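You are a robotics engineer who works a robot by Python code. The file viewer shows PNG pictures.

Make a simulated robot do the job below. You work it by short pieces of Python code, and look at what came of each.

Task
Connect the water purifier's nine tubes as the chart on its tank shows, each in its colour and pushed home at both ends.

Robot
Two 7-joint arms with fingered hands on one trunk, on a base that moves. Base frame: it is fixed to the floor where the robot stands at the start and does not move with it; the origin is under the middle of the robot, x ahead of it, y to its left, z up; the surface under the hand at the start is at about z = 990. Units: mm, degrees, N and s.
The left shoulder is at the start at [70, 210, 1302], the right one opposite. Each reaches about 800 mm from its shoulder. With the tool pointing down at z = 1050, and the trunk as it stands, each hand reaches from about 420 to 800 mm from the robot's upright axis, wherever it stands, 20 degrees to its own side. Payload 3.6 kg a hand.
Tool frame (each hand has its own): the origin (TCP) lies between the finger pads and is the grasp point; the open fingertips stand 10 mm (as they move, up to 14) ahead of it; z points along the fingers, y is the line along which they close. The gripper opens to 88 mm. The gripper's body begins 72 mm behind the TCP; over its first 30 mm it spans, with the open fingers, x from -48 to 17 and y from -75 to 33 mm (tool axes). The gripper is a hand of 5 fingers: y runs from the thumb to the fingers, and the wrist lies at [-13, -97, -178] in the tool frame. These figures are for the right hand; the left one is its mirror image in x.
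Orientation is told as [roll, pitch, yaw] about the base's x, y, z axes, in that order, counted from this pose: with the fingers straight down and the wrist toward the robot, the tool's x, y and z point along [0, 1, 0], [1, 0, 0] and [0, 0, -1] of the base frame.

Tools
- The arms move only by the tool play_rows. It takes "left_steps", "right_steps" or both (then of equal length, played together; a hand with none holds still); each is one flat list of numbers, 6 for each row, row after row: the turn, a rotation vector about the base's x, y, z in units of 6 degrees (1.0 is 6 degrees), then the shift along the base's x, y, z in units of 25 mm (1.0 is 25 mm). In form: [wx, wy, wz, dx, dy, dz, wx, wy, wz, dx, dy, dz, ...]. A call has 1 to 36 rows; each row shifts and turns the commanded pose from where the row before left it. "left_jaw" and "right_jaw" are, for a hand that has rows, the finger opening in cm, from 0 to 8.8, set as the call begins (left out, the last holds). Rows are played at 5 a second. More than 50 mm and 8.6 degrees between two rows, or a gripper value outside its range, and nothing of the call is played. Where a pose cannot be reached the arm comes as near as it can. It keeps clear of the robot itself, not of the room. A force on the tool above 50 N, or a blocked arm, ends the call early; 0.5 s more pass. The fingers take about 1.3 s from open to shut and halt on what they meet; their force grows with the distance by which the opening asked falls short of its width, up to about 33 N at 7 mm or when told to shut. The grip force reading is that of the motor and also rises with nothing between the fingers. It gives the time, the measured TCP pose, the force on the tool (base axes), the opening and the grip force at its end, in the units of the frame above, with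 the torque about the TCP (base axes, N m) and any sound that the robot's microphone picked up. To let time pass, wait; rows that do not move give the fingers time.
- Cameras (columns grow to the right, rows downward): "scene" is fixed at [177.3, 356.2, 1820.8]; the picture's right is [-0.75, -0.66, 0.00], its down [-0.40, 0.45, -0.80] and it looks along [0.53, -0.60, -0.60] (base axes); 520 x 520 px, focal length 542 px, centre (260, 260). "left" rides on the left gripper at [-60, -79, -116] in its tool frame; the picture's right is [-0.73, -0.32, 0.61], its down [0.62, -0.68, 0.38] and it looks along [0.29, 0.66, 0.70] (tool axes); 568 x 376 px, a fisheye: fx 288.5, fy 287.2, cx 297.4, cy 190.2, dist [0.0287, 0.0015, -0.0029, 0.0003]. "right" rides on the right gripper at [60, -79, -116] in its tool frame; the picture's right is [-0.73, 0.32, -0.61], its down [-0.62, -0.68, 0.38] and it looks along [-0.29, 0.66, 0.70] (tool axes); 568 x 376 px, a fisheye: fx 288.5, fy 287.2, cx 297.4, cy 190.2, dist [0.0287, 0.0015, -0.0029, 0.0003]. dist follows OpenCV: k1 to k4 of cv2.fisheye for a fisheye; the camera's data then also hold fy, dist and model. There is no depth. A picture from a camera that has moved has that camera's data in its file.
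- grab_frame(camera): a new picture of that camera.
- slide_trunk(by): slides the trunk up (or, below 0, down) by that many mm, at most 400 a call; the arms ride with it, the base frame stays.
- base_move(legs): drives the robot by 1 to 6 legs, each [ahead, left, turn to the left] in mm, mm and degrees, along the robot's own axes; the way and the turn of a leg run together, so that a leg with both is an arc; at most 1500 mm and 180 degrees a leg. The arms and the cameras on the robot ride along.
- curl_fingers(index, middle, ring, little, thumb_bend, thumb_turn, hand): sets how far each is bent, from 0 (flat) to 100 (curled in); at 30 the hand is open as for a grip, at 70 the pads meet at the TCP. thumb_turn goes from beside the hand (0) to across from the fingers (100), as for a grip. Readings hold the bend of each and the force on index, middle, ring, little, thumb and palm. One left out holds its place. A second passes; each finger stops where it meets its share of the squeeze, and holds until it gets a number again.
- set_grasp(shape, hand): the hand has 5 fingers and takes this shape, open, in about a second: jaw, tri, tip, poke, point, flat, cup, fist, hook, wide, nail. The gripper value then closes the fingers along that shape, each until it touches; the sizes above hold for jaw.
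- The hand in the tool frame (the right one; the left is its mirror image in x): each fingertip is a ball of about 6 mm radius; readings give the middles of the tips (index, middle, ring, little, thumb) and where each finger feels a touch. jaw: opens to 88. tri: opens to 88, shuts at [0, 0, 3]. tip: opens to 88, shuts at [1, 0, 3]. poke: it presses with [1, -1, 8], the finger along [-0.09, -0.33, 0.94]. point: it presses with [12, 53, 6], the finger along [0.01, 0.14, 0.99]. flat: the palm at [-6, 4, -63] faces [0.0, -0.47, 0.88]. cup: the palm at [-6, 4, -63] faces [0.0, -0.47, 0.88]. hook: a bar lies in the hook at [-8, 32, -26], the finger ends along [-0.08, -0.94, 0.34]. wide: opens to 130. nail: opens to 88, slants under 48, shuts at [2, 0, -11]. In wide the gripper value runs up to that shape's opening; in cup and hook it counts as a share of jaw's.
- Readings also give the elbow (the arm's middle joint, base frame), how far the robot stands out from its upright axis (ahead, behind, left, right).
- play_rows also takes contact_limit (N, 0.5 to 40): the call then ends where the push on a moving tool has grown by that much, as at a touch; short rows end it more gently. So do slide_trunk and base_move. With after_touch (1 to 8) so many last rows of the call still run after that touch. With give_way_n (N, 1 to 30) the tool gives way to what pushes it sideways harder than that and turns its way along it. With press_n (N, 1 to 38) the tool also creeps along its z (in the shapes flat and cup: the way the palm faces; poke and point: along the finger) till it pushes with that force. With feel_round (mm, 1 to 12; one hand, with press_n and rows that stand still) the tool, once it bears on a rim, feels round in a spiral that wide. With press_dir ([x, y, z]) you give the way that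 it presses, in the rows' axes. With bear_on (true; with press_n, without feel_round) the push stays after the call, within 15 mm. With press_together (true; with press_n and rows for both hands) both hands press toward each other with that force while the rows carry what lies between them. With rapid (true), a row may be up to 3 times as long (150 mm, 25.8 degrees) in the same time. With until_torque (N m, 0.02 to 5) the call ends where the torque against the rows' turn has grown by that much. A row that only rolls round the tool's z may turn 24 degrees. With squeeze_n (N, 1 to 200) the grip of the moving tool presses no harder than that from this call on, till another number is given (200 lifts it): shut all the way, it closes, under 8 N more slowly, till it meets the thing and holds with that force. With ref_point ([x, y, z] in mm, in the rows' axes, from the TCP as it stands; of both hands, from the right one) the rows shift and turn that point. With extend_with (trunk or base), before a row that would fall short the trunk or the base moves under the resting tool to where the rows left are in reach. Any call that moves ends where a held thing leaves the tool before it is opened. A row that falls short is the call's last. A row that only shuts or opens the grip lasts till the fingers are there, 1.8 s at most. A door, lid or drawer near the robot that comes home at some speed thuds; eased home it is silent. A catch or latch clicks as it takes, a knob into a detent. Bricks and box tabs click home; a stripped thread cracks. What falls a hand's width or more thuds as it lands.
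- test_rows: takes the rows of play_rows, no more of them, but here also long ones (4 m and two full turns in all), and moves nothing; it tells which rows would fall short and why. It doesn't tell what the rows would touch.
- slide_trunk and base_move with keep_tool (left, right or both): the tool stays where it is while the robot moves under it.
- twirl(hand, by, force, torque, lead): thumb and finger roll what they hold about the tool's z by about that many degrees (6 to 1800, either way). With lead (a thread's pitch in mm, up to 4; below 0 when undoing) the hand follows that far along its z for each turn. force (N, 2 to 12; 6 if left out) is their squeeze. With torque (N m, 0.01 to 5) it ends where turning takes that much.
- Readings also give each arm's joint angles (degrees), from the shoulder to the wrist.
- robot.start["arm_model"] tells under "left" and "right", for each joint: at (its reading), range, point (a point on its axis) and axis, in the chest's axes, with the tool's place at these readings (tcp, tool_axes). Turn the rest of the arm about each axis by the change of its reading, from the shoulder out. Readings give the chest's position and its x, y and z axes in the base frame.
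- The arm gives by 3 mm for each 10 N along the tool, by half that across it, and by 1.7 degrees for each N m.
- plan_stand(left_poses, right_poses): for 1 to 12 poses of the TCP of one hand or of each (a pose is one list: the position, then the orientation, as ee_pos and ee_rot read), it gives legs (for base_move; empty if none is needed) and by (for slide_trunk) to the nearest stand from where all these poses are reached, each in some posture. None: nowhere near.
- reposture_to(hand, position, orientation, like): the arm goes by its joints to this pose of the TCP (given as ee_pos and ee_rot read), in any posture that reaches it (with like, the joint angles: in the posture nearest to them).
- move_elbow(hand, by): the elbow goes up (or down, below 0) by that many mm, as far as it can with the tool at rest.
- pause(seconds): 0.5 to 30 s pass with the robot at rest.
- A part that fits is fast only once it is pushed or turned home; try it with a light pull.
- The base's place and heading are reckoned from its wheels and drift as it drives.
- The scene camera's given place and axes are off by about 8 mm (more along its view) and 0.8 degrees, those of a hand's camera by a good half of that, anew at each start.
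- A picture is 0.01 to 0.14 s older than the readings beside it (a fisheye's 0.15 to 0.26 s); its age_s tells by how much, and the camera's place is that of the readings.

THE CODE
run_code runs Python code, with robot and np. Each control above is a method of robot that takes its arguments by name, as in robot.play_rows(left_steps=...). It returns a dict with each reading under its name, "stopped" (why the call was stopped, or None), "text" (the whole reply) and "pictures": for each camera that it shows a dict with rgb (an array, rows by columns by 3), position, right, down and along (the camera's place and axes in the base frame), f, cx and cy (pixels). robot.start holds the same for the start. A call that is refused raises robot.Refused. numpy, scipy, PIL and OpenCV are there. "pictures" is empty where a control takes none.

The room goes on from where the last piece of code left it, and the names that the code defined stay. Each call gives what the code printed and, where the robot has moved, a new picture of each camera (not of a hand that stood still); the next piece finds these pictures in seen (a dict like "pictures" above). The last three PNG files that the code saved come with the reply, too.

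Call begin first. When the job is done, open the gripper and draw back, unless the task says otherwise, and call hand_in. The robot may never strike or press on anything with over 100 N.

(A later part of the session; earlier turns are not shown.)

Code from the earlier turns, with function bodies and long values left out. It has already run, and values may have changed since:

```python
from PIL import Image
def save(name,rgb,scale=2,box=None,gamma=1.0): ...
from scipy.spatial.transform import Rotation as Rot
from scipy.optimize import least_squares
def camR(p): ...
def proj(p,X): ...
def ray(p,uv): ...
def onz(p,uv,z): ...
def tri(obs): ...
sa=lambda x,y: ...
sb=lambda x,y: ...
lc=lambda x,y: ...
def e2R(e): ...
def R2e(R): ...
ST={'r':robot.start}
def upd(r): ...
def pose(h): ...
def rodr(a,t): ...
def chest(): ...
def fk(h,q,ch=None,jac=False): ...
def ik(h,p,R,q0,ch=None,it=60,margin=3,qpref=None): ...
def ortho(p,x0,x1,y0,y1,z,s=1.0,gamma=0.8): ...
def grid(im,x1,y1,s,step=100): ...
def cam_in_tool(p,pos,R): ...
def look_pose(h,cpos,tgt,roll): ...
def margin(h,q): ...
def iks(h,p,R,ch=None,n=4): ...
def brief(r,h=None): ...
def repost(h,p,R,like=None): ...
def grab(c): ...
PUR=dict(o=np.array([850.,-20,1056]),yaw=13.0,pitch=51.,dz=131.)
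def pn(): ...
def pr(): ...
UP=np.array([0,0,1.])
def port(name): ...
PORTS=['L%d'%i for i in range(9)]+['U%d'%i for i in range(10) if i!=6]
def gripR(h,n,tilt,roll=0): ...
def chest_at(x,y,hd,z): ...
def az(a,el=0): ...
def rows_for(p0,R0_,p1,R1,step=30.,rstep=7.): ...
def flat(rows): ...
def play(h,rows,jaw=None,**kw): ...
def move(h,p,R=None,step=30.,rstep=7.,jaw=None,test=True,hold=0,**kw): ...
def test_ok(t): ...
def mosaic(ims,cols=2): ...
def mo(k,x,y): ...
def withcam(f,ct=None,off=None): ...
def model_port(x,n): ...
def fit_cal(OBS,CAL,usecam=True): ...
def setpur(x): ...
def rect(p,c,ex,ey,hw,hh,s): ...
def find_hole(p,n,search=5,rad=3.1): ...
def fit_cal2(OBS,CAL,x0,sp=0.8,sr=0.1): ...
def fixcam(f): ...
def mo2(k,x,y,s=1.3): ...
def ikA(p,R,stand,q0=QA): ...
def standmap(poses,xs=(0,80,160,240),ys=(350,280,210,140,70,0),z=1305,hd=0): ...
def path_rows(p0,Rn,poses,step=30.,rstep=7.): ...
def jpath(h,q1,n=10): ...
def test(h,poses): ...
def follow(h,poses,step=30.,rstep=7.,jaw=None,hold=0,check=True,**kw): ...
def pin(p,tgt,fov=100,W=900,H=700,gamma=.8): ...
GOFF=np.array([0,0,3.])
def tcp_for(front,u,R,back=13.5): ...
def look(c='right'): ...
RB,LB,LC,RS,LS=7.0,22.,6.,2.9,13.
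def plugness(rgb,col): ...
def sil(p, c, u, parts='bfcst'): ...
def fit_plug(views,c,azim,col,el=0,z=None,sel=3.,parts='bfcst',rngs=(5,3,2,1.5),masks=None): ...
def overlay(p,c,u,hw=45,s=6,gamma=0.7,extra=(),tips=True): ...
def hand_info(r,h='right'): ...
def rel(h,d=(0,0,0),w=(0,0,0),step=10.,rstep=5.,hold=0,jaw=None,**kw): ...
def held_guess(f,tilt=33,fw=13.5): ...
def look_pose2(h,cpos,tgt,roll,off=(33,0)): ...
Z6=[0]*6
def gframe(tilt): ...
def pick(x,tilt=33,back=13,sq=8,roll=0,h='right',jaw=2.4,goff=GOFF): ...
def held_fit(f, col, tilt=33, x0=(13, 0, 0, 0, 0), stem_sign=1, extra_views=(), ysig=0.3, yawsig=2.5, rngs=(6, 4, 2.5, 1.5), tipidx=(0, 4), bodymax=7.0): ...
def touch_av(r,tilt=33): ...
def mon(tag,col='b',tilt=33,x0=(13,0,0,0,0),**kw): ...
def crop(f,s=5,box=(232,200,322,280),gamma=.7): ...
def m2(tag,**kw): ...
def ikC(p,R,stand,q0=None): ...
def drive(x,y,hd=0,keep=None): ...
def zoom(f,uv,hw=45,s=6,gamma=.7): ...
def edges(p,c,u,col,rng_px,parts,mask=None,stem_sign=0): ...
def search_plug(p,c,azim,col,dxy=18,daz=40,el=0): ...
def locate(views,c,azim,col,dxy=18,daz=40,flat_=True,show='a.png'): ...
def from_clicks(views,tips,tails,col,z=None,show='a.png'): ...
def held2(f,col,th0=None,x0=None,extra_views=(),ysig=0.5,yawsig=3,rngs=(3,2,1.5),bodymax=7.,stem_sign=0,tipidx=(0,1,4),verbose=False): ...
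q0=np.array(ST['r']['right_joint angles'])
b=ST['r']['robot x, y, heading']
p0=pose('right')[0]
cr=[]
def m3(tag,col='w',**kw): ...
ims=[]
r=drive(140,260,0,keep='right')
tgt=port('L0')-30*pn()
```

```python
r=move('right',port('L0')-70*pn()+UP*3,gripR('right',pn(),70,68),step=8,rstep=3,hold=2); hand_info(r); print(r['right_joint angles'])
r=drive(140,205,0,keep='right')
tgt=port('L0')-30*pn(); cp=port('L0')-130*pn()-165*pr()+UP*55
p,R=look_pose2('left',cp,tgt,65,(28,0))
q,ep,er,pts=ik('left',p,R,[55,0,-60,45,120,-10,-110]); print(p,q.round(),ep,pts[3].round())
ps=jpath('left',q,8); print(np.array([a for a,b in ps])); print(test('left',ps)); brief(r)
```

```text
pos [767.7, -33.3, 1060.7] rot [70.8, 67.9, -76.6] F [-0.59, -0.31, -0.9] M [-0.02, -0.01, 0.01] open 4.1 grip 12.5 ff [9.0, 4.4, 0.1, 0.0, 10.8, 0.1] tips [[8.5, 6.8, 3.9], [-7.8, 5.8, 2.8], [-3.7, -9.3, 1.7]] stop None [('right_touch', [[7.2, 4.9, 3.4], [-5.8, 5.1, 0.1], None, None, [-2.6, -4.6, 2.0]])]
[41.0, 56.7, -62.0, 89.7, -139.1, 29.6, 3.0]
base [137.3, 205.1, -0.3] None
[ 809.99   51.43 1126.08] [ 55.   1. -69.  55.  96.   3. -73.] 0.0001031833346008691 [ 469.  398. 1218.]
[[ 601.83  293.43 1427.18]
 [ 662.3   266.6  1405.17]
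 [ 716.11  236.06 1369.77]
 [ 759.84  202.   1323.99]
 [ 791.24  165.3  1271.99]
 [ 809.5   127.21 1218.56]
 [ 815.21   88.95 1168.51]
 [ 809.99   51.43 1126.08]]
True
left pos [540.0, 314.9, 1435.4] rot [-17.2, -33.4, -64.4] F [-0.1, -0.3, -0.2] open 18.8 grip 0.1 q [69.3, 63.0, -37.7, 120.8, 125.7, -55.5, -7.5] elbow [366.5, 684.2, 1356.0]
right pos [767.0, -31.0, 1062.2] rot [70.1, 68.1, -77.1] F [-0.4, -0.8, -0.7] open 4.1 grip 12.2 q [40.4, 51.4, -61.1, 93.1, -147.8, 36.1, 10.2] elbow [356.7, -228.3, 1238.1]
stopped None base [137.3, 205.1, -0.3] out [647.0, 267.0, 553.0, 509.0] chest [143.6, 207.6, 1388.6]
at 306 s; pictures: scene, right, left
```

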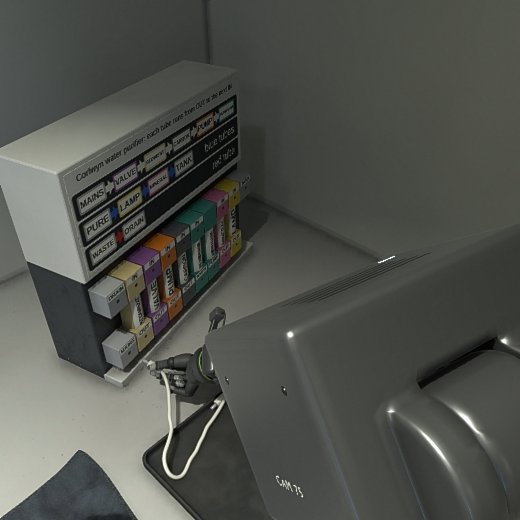

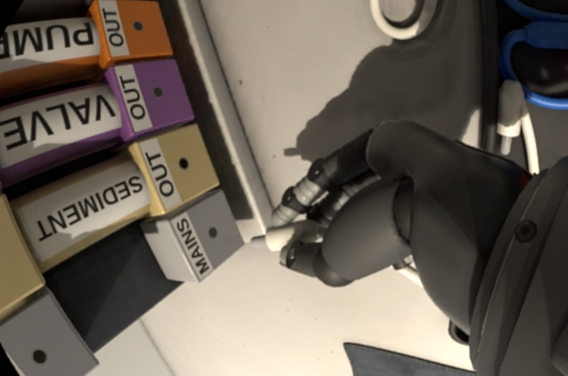

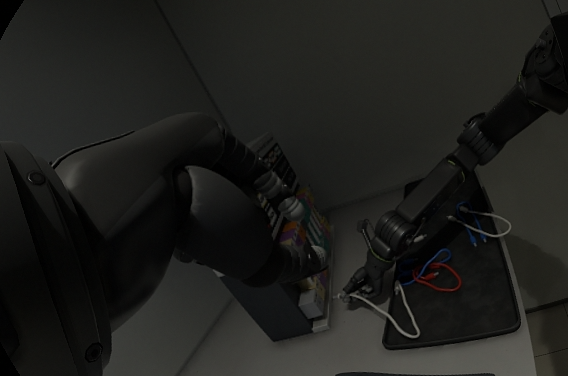

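```python
ps=[(a+np.array([-12,8,0])*(i+1)/8,b) for i,(a,b) in enumerate(ps)]
r=follow('left',ps,hold=3); brief(r,'left')
fl=look('left'); fr=look('right')
save('a.png',fl['rgb'],2.4,None,0.5)
```

```text
left pos [798.4, 59.3, 1126.7] rot [37.4, -42.2, -76.3] F [-0.1, 0.6, 0.3] open 18.8 grip 0.0 q [45.0, 0.9, -53.2, 62.4, 56.5, -6.4, -48.4] elbow [438.5, 398.2, 1185.9]
stopped None base [137.4, 205.2, -0.3] out [674.0, 267.0, 275.0, 512.0] chest [145.0, 205.2, 1390.0]
at 315 s; pictures: scene, left, a.png
```

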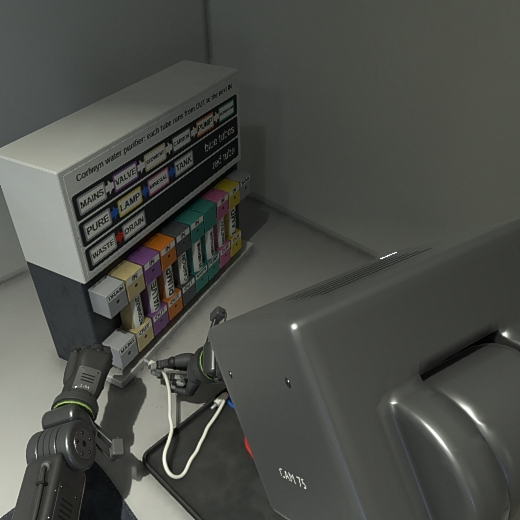

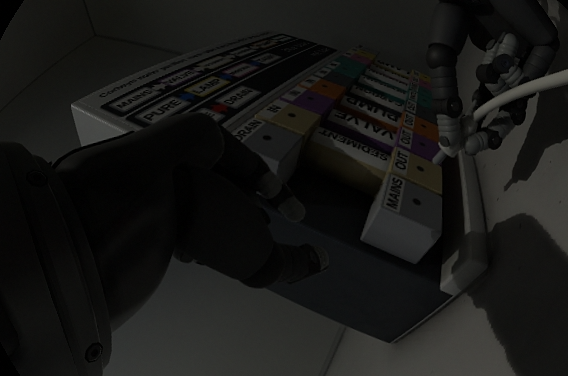

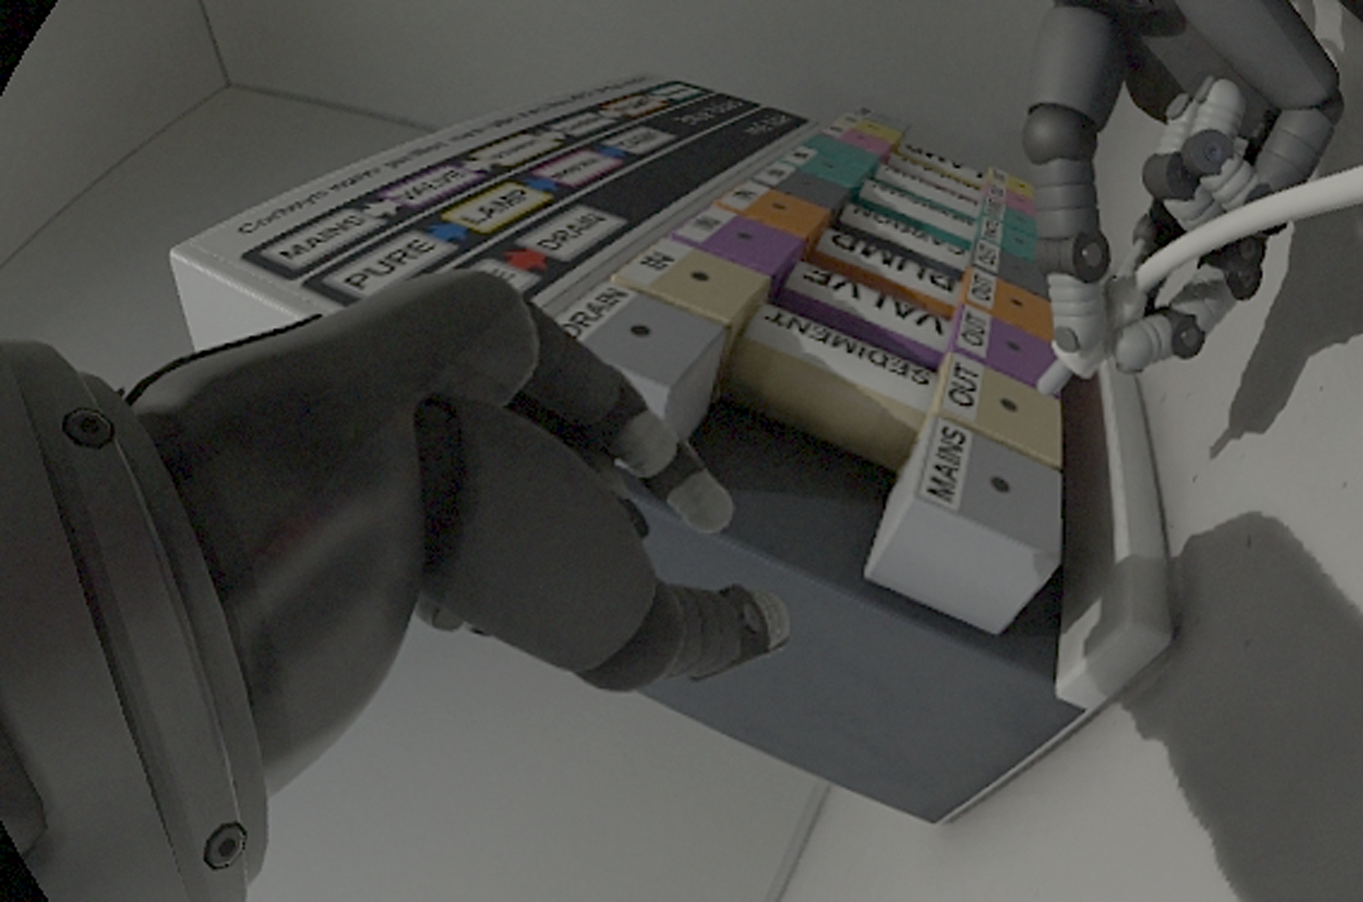

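```python
def lookn(c,n=3):
    f=look(c); a=f['rgb'].astype(np.float32)
    for i in range(n-1): a+=robot.grab_frame(camera=c)['pictures'][c]['rgb']
    a/=n
    if c=='left': a=np.clip(a*2.6,0,255)
    f['rgb']=a.round().astype(np.uint8); return f
def shifted(f,d):
    g={k:v for k,v in f.items() if k!='_pl'}; dR=Rot.from_rotvec(np.radians(d[3:])).as_matrix()
    g['position']=np.array(f['position'])+d[:3]; g['right'],g['down'],g['along']=(dR@camR(f)).T
    if 'tcp' in f: g['tcp']=(g['position']+dR@(f['tcp'][0]-f['position']),dR@f['tcp'][1])
    return g
USED=set()
def register(f,d0=np.zeros(6),search=(9,4,2.5),thr=0.72,sr=0.5,verbose=True,skip=()):
    d=np.array(d0,float); names=[n for n in PORTS if n not in USED and n not in skip]
    # coarse shift in the face plane by voting
    for it,se in enumerate(search):
        g=shifted(f,d); obs=[]
        for n in names:
            v=port(n)-g['position']; 
            if v@pn()/np.linalg.norm(v)<0.28 or np.linalg.norm(v)>480: continue
            h=find_hole(g,n,se)
            if h and h[0]>thr: obs.append((n,h[2],h[0],h[1]))
        if len(obs)<2: print('register: too few',len(obs)); return g,d,obs
        def res(y):
            g=shifted(f,y); return np.r_[np.concatenate([proj(g,port(n))[0]-uv for n,uv,_,_ in obs])/0.2,(y[:3]-d0[:3])/8,(y[3:]-d0[3:])/sr]
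        s=least_squares(res,d,loss='cauchy' if it else 'soft_l1'); d=s.x
    e=0.2*np.linalg.norm(s.fun[:2*len(obs)].reshape(-1,2),axis=1)
    if verbose: print('reg',f['cam'],d.round(2),{o[0]:round(float(x),2) for o,x in zip(obs,e)})
    return shifted(f,d),d,obs
fl=lookn('left',4); fr=lookn('right',2)
gl,dl,_=register(fl,search=(12,6,3,2.5)); gr,dr,_=register(fr)
c=gr['tcp'][0]+10*pn()
Image.fromarray(mosaic([zoom(g,proj(g,c)[0],40,8,0.8) for g in (gr,gl)])).save('a.png')
```

```text
reg left [ 18.59 -40.11  -4.64   0.09  -0.05   0.54] {'L1': 0.05, 'L2': 0.05, 'L3': 0.06, 'L4': 0.11, 'L5': 0.09, 'L6': 0.43, 'U1': 0.11, 'U2': 0.08, 'U3': 0.15, 'U4': 0.05, 'U5': 0.12}
reg right [ 2.61  6.39 -0.54 -0.14  0.09  0.11] {'L0': 0.01, 'L1': 0.07, 'L2': 0.04, 'L3': 0.03, 'U0': 0.01}
at 315 s; pictures: a.png
```

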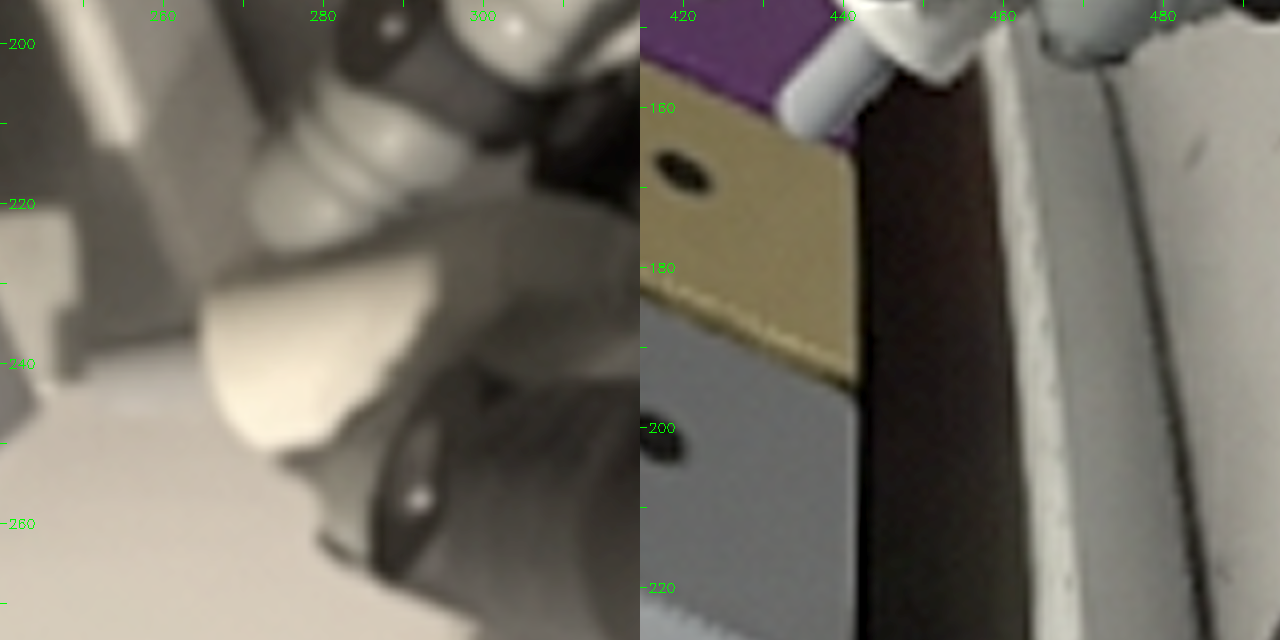

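```python
d0=dl.copy(); d0[:3]-=50*pr()
gl,dl,_=register(fl,d0,search=(3,2.5))
Image.fromarray(mosaic([zoom(g,proj(g,c)[0],40,8,0.8) for g in (gr,gl)])).save('a.png')
```

```text
reg left [ 7.52  8.65 -4.83  0.06 -0.08  0.54] {'L0': 0.08, 'L1': 0.05, 'L2': 0.06, 'L3': 0.07, 'L4': 0.15, 'L5': 0.49, 'U0': 0.09, 'U1': 0.07, 'U2': 0.16, 'U3': 0.01, 'U4': 0.09, 'U5': 0.18}
at 315 s; pictures: a.png
```

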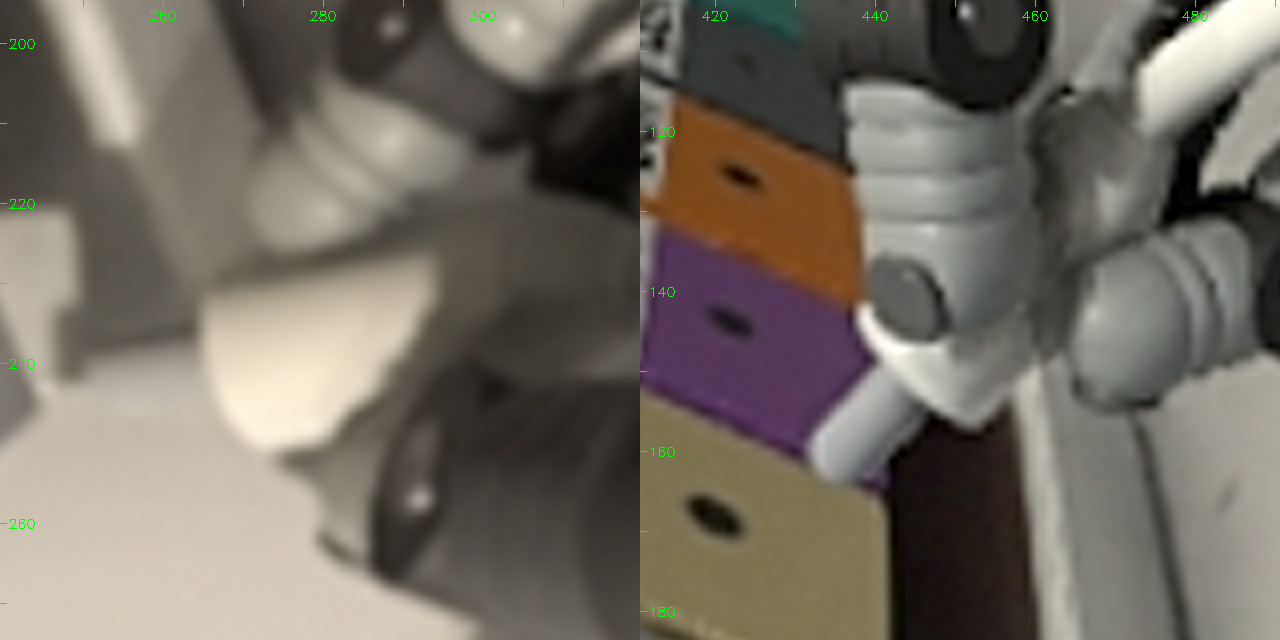

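```python
def line_init(ga,tipa,backa,gb,tipb,backb):
    T,e=tri([(ga,tipa),(gb,tipb)])
    na=np.cross(ray(ga,tipa),ray(ga,backa)); nb=np.cross(ray(gb,tipb),ray(gb,backb)); u=np.cross(na,nb); u/=np.linalg.norm(u)
    if (proj(ga,T-10*u)[0]-proj(ga,T)[0])@(np.array(backa)-tipa)<0: u=-u
    return T,u,e
T,u,e=line_init(gr,(251,242),(295,235),gl,(434.5,161.5),(473,117)); print(T,u,e)
def ael(u): return np.degrees(np.arctan2(u[1],u[0])),np.degrees(np.arcsin(u[2]))
def rep(c,u,g,name=None):
    p,R=g['tcp']; ct=R.T@(c-p); ut=R.T@u
    print('in tool: front',ct.round(1),'axis',ut.round(3),'theta %.1f yaw %.1f'%(np.degrees(np.arctan2(ut[2],ut[0])),np.degrees(np.arcsin(ut[1]))),'at z=3:',(ct-ut*((ct-GOFF)@ut)).round(1))
    if name: d=c+LS*u-port(name); print('tip rel port (n,r,up):',np.round([d@pn(),d@pr(),d[2]],2),'axis az/el err',np.round(np.array(ael(u))-[PUR['yaw'],0],1))
a,e_=ael(u)
xx,n,e=fit_plug([gr,gl],T-12.5*u,a,'w',el=e_,sel=30,parts='bfst',rngs=(2,1.5)); print(xx,n,e)
rep(T-12.5*u,u,gr,'L0'); rep(xx[:3],az(xx[3],xx[4]),gr,'L0')
Image.fromarray(mosaic([overlay(g,xx[:3],az(xx[3],xx[4]),hw=40,s=8,gamma=.8) for g in (gr,gl)])).save('a.png')
```

```text
[ 797.61  -21.72 1064.29] [0.96 0.22 0.19] [array([ 1. , -0.6]), array([-0.9,  0.2])]
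[ 785.34  -24.59 1061.11   11.86   11.27] [19, 23] 0.1397720578060611
in tool: front [ 6.1 -2.2 13.9] axis [ 0.41 -0.17  0.9 ] theta 65.5 yaw -10.1 at z=3: [ 0.9 -0.   2.6]
tip rel port (n,r,up): [-38.84  -3.78   5.64] axis az/el err [-0.1 10.9]
in tool: front [ 5.8 -1.4 13.6] axis [ 0.42 -0.18  0.89] theta 64.6 yaw -10.1 at z=3: [0.7 0.7 2.8]
tip rel port (n,r,up): [-39.19  -3.5    4.9 ] axis az/el err [-0.9 11.3]
at 315 s; pictures: a.png
```

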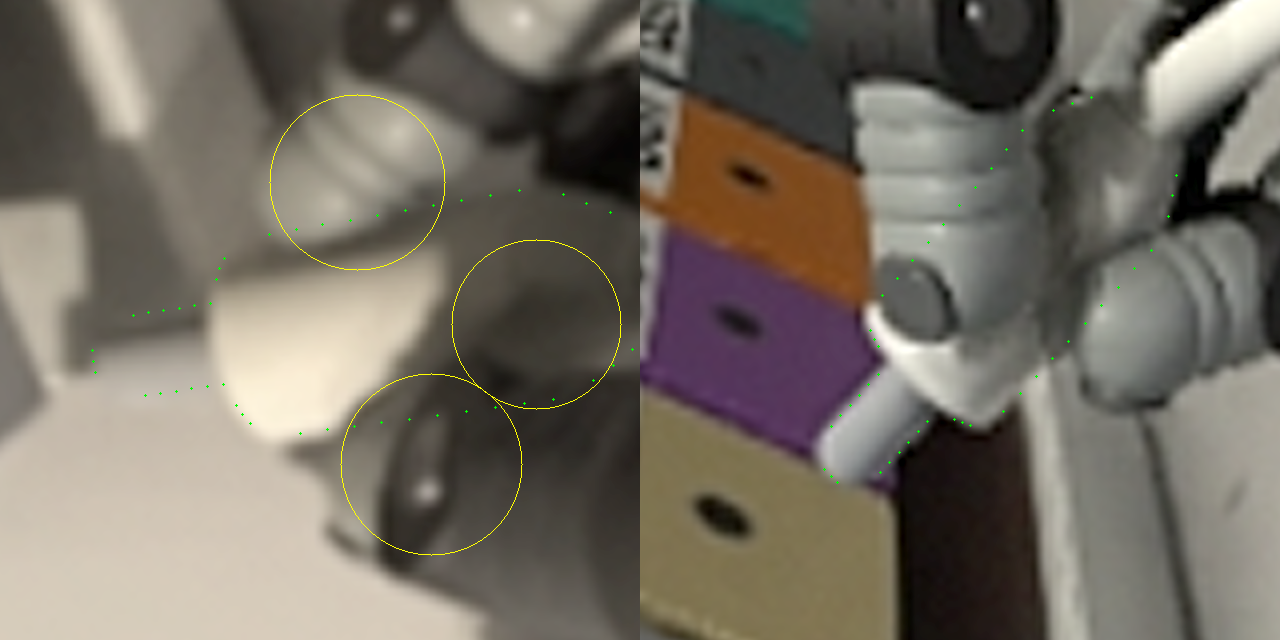

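```python
def align(g,T,u,name,gap,step=6,rstep=3,off=(0,0),rot=1.0,**kw):
    # g: registered view with tcp; T,u: stem tip and axis in the purifier's frame
    p,R=g['tcp']; ax=np.cross(u,pn()); ang=np.arcsin(np.linalg.norm(ax))*rot; ax=ax/max(np.linalg.norm(ax),1e-9)
    dR=rodr(ax,ang); tgt=port(name)-gap*pn()+off[0]*pr()+off[1]*UP
    p1=tgt-dR@(T-p)
    return rel('right',p1-p,np.degrees(ang)*ax,step=step,rstep=rstep,hold=2,**kw)
r=align(gr,T,u,'L0',10); hand_info(r); print(r['right_joint angles'])
fl=lookn('left',4); fr=lookn('right',2)
gl,dl,_=register(fl,dl,search=(3,2.5),skip=['L0']); gr,dr,_=register(fr,dr,search=(5,2.5),skip=['L0'])
c=gr['tcp'][0]+13*pn()
Image.fromarray(mosaic([zoom(g,proj(g,c)[0],40,8,0.8) for g in (gr,gl)])).save('a.png')
```

```text
pos [796.3, -31.3, 1059.3] rot [42.5, 65.9, -102.8] F [-1.19, -0.78, -1.32] M [0.01, -0.08, 0.02] open 1.7 grip 16.1 ff [11.5, 5.3, 0.1, 0.0, 13.2, 0.0] tips [[9.9, 8.4, 4.0], [-9.3, 4.5, 1.7], [-4.4, -5.5, 0.9]] stop None [('right_touch', [[8.3, 5.5, 4.6], [-5.8, 3.9, -0.5], None, None, [-3.1, -3.3, 0.3]])]
[50.9, 46.1, -65.3, 83.7, -130.4, 46.6, -2.4]
reg left [ 7.87  8.68 -5.19  0.   -0.09  0.47] {'U0': 0.02, 'U1': 0.03, 'U2': 0.07, 'U3': 0.07, 'U4': 0.56, 'U5': 0.1}
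reg right [ 4.08  7.09  0.58 -0.35  0.03  0.46] {'L1': 0.03, 'L2': 0.03}
at 316 s; pictures: scene, right, a.png
```

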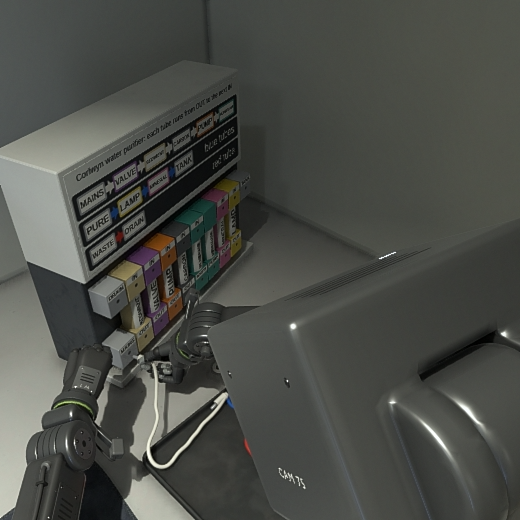

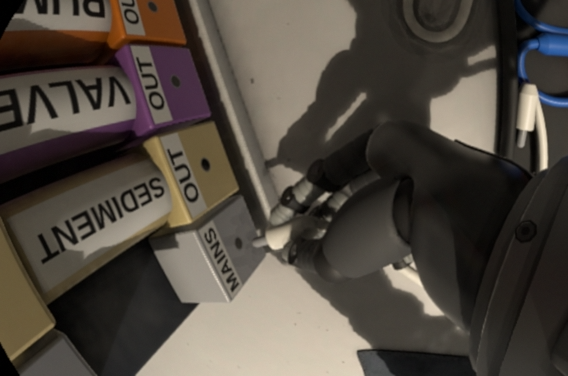

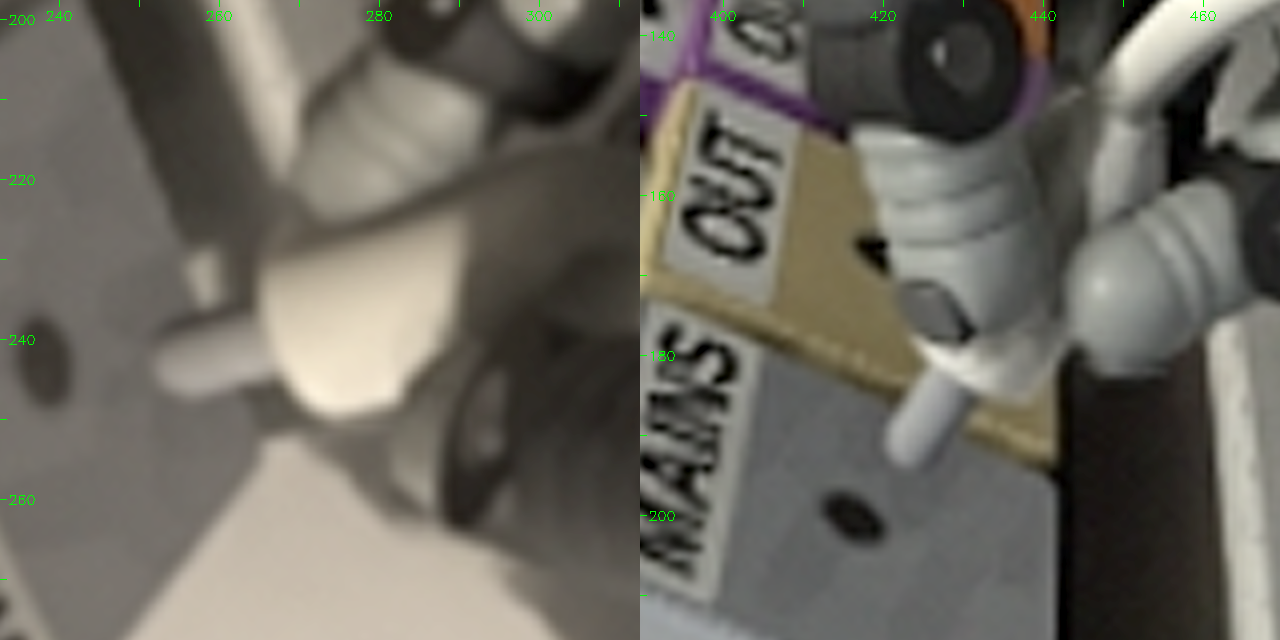

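```python
r=play('right',[Z6]*5,jaw=0,squeeze_n=11); hand_info(r)
def both(name,skip=True):
    global dl,dr
    fl=lookn('left',4); fr=lookn('right',2)
    gl,dl,_=register(fl,dl,search=(3,2.5),verbose=False); gr,dr,_=register(fr,dr,search=(5,2.5))
    c=gr['tcp'][0]+15*pn()
    Image.fromarray(mosaic([zoom(g,proj(g,c)[0],40,8,0.8) for g in (gr,gl)])).save('a.png'); return gr,gl
gr,gl=both('L0')
```

```text
pos [796.0, -31.3, 1058.9] rot [42.4, 65.7, -102.8] F [-0.24, -0.11, -0.7] M [-0.01, -0.02, 0.01] open 0.2 grip 11.4 ff [11.1, 9.5, 0.0, 0.1, 10.7, 0.0] tips [[9.6, 10.1, 5.4], [-8.1, 2.6, 1.7], [-5.3, -5.2, 0.7]] stop None [('right_touch', [[8.0, 8.1, 5.1], [-5.4, 4.7, -0.8], None, None, [-1.8, -1.7, 1.4]])]
reg right [4.01 6.21 0.3  0.02 0.09 0.42] {'L0': 0.07, 'L1': 0.14, 'L2': 0.05}
at 320 s; pictures: scene, a.png
```

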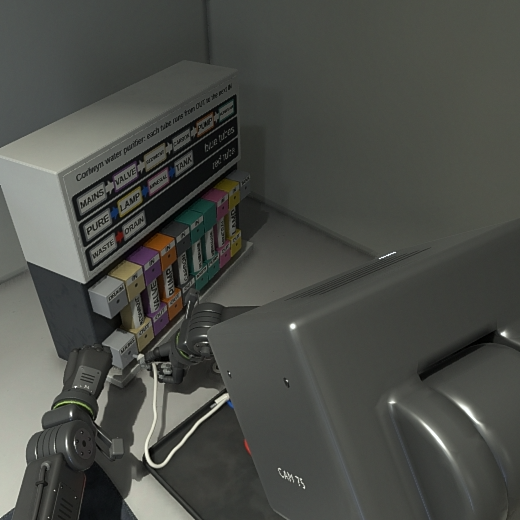

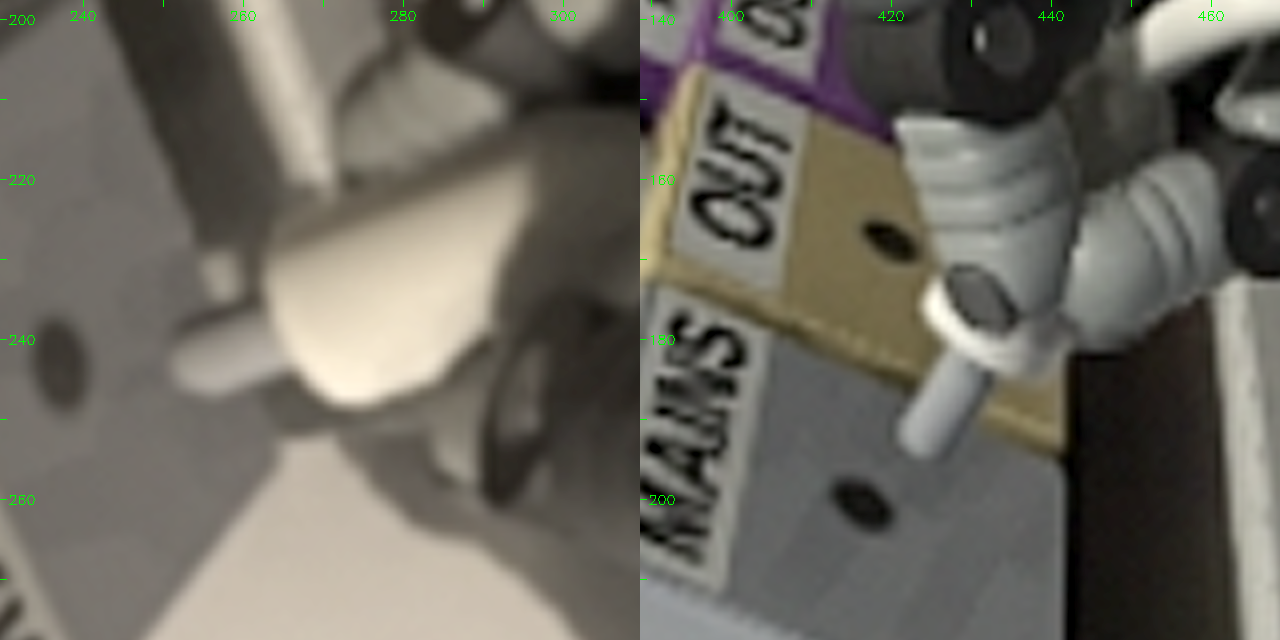

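```python
T,u,e=line_init(gr,(253.2,243.3),(290,229.5),gl,(423.5,192.6),(449,146)); print(e); rep(T-12.5*u,u,gr,'L0')
r=align(gr,T,u,'L0',3,rot=0.8); hand_info(r)
gr,gl=both('L0')
```

```text
[array([ 0.3, -0.3]), array([-0.3,  0.1])]
in tool: front [ 6.6 -1.3 13.9] axis [ 0.25 -0.24  0.94] theta 75.1 yaw -14.1 at z=3: [3.6 1.6 2.5]
tip rel port (n,r,up): [-10.11  -2.06  -0.75] axis az/el err [10.2  0.2]
pos [803.5, -26.8, 1060.7] rot [42.6, 65.5, -110.6] F [-0.24, -0.25, -0.26] M [0.02, -0.04, 0.01] open 0.2 grip 4.9 ff [0.4, 0.0, 0.0, 0.1, 0.4, 0.1] tips [[7.9, 1.8, 2.9], [-7.2, 3.6, 2.1], [-1.2, -2.7, 1.5]] stop None [('right_touch', [[10.0, 4.2, -17.9], None, None, None, [3.9, -7.0, -18.3]])]
reg right [ 3.73  5.81 -0.33 -0.07  0.08  0.3 ] {'L0': 0.05, 'L1': 0.12, 'L2': 0.08, 'L3': 0.03}
at 324 s; pictures: scene, right, a.png
```

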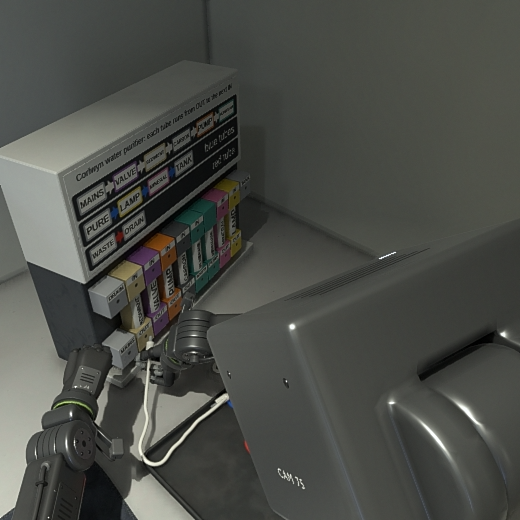

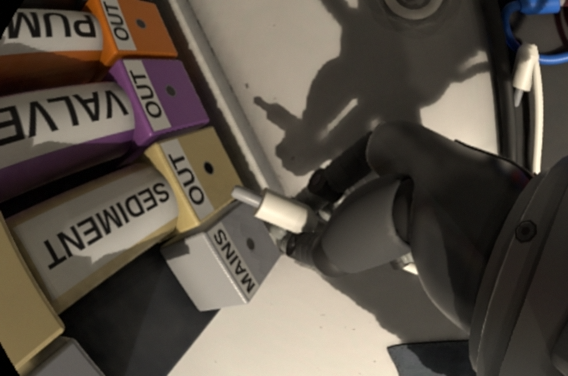

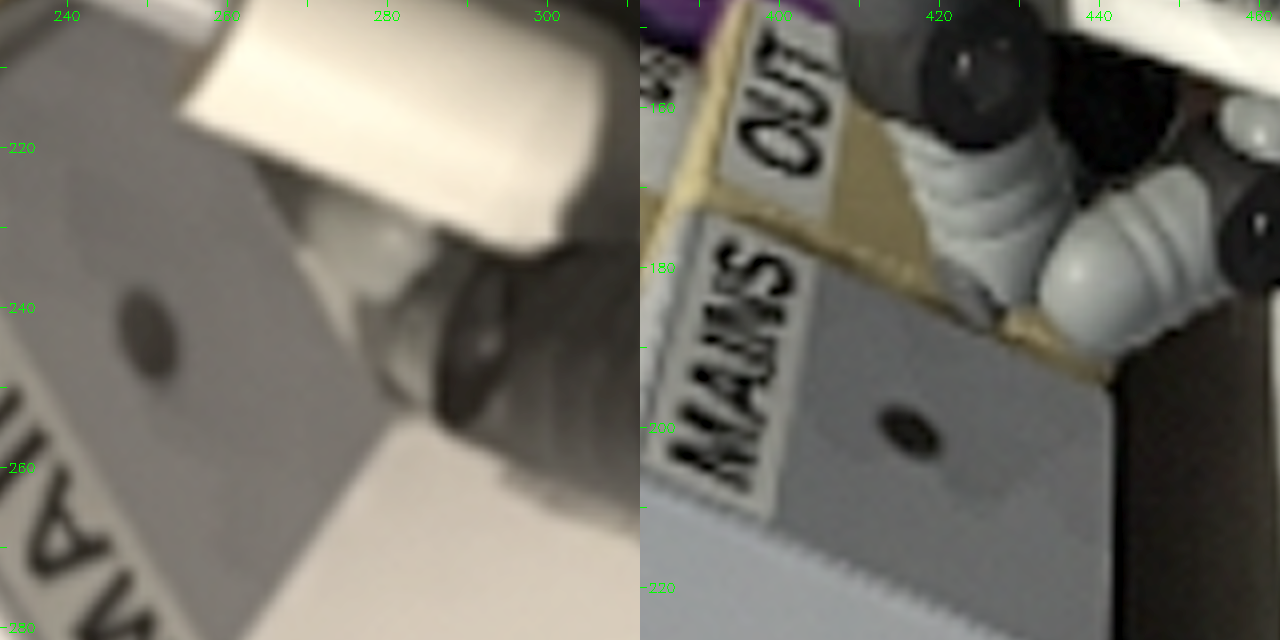

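```python
r=rel('right',-30*pn(),step=8)
QLPARK=np.array([68.5,62.7,-36.8,120.9,125.2,-55.8,-7.2])
p,R=pose('left'); r=move('left',p+np.array([-40,40,30.]),R)
ps=jpath('left',QLPARK,8); print(np.array([a for a,b in ps])); r=follow('left',ps); brief(r,'left')
r=drive(60,300,0,keep='right')
r=follow('right',[((700,-20,1060),gripR('right',az(20),45,35)),((625,0,1030),gripR('right',az(30),25,5))],step=10,rstep=5,hold=2); hand_info(r)
f=look(); save('a.png',f['rgb'],2,None,.8)
```

```text
[[ 764.04  136.19 1195.07]
 [ 759.7   169.3  1235.62]
 [ 744.89  199.36 1277.45]
 [ 719.88  226.68 1318.13]
 [ 685.51  251.62 1355.55]
 [ 643.02  274.54 1388.1 ]
 [ 593.99  295.69 1414.77]
 [ 540.1   315.17 1435.12]]
left pos [541.2, 317.1, 1434.9] rot [-17.3, -33.4, -64.4] F [-0.4, 0.2, -1.0] open 18.8 grip 0.1 q [56.0, 49.6, -16.7, 121.0, 113.5, -69.7, 1.2] elbow [397.1, 642.4, 1299.3]
stopped None base [137.4, 205.2, -0.3] out [651.0, 267.0, 517.0, 496.0] chest [144.6, 205.8, 1389.4]
base [131.1, 216.7, -0.3] stopped in leg 1: the held thing left the tool; the commanded pose is now the measured one
pos [626.2, 0.2, 1030.3] rot [25.0, 5.0, -59.9] F [0.19, -0.28, 0.47] M [0.01, 0.02, -0.01] open 0.2 grip 10.9 ff [0.0, 0.1, 0.0, 0.0, 0.0, 0.2] tips [[8.4, -2.5, 2.3], [-8.9, 0.9, 1.9], [-1.2, 1.0, 1.7]] stop None []
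at 341 s; pictures: scene, right, left, a.png
```

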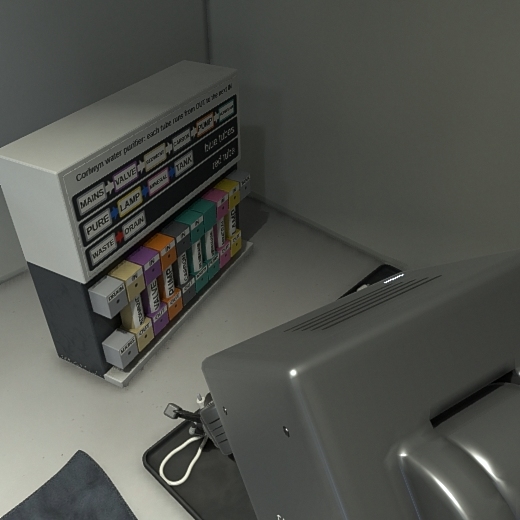

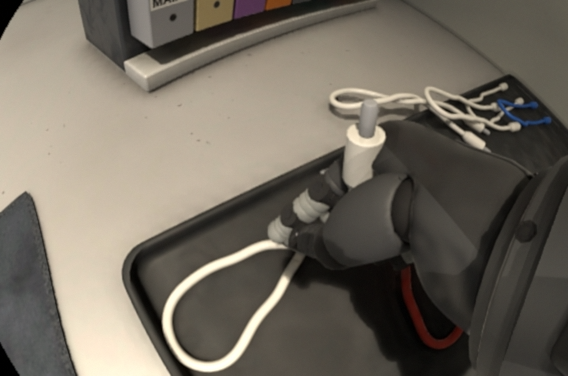

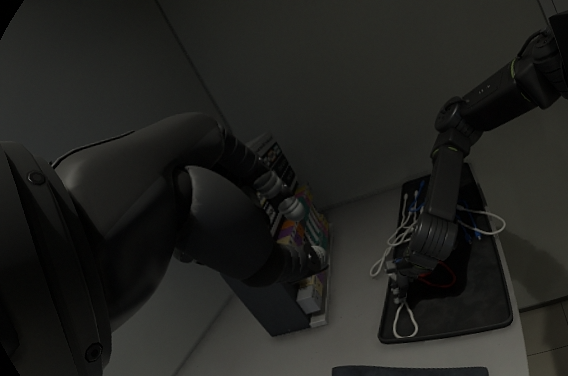

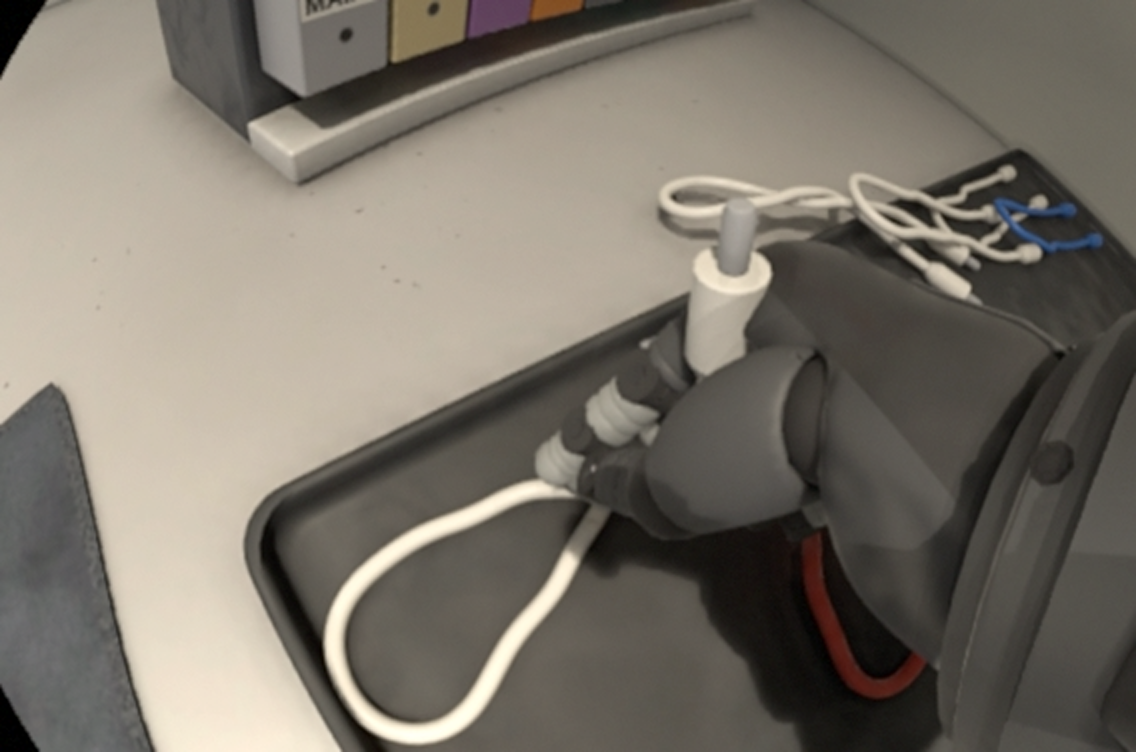

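```python
r=play('right',[Z6]*8,jaw=7.0); hand_info(r)
r=rel('right',(0,0,70),step=10,hold=2); hand_info(r)
f=look(); save('a.png',f['rgb'],2,None,.8)
```

```text
pos [626.2, 0.2, 1030.3] rot [25.0, 5.0, -60.0] F [-0.26, -0.18, 0.36] M [-0.02, 0.0, -0.02] open 71.9 grip 0.1 ff [0.0, 0.0, 0.0, 0.0, 0.0, 0.4] tips [[7.4, 41.9, 3.5], [-7.1, 40.8, 3.0], [0.4, -42.1, 2.7]] stop None []
pos [626.0, 0.3, 1098.5] rot [25.0, 5.1, -60.0] F [-0.43, -0.6, 0.15] M [-0.01, 0.01, -0.04] open 71.8 grip 0.1 ff [0.1, 0.0, 0.0, 0.0, 0.1, 0.0] tips [[7.4, 41.9, 3.5], [-7.1, 40.8, 3.0], [0.4, -42.1, 2.7]] stop None [('heard', 'thud')]
at 348 s; pictures: scene, right, a.png
```

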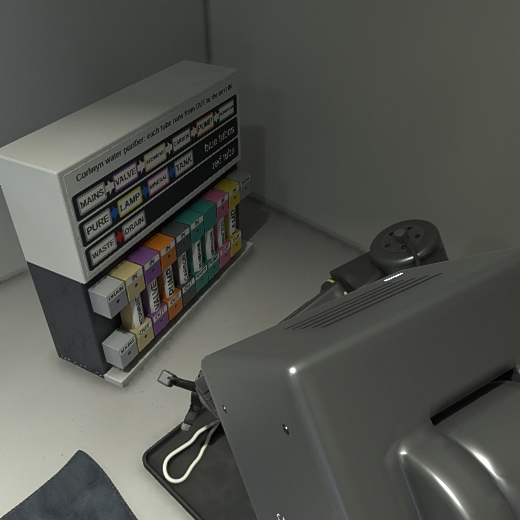

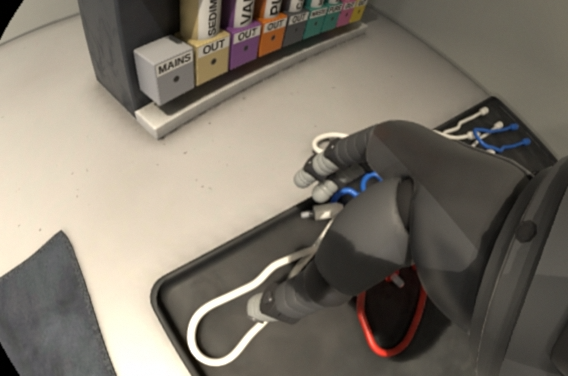

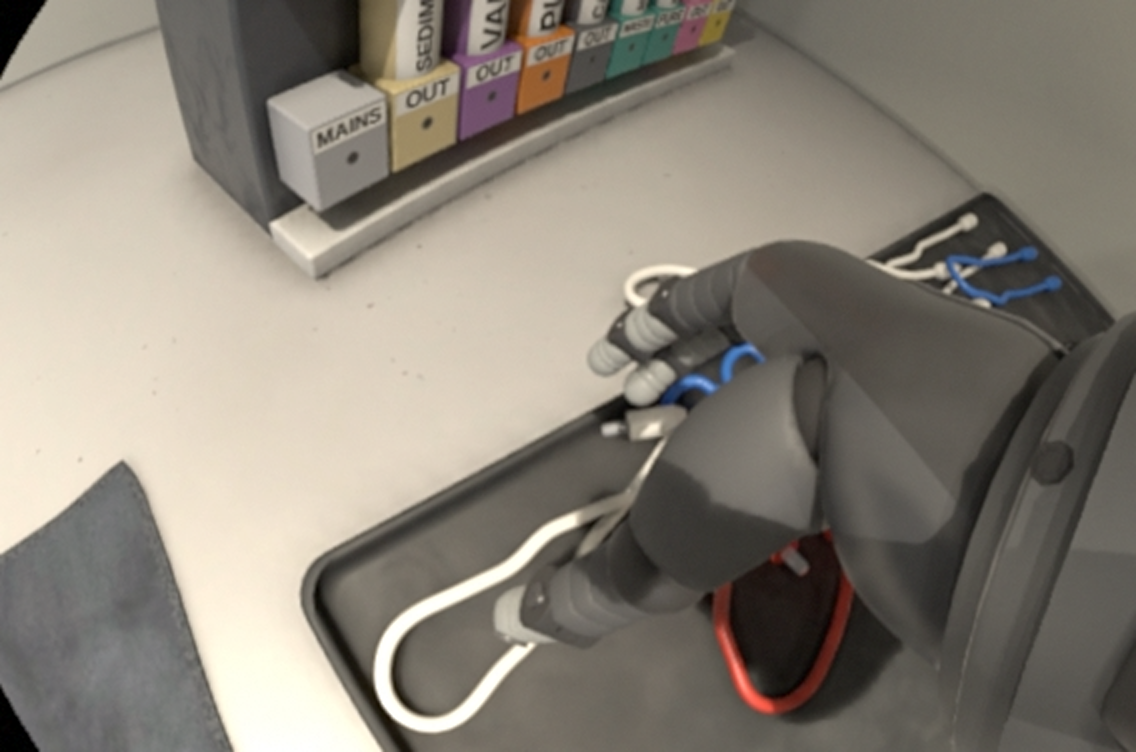

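```python
r=move('right',(620,-200,1180),gripR('right',az(55),15,15),jaw=2.6)
drive(0,130,0)
f=look(); sc=grab('scene')
Image.fromarray(grid(ortho(f,380,800,-350,150,1000,2.2),800,150,2.2,50)).save('a.png')
save('b.png',sc['rgb'],4,(130,340,340,520),0.8)
```

```text
base [-1.6, 129.5, 0.4] None
at 353 s; pictures: scene, right, left, a.png, b.png
```

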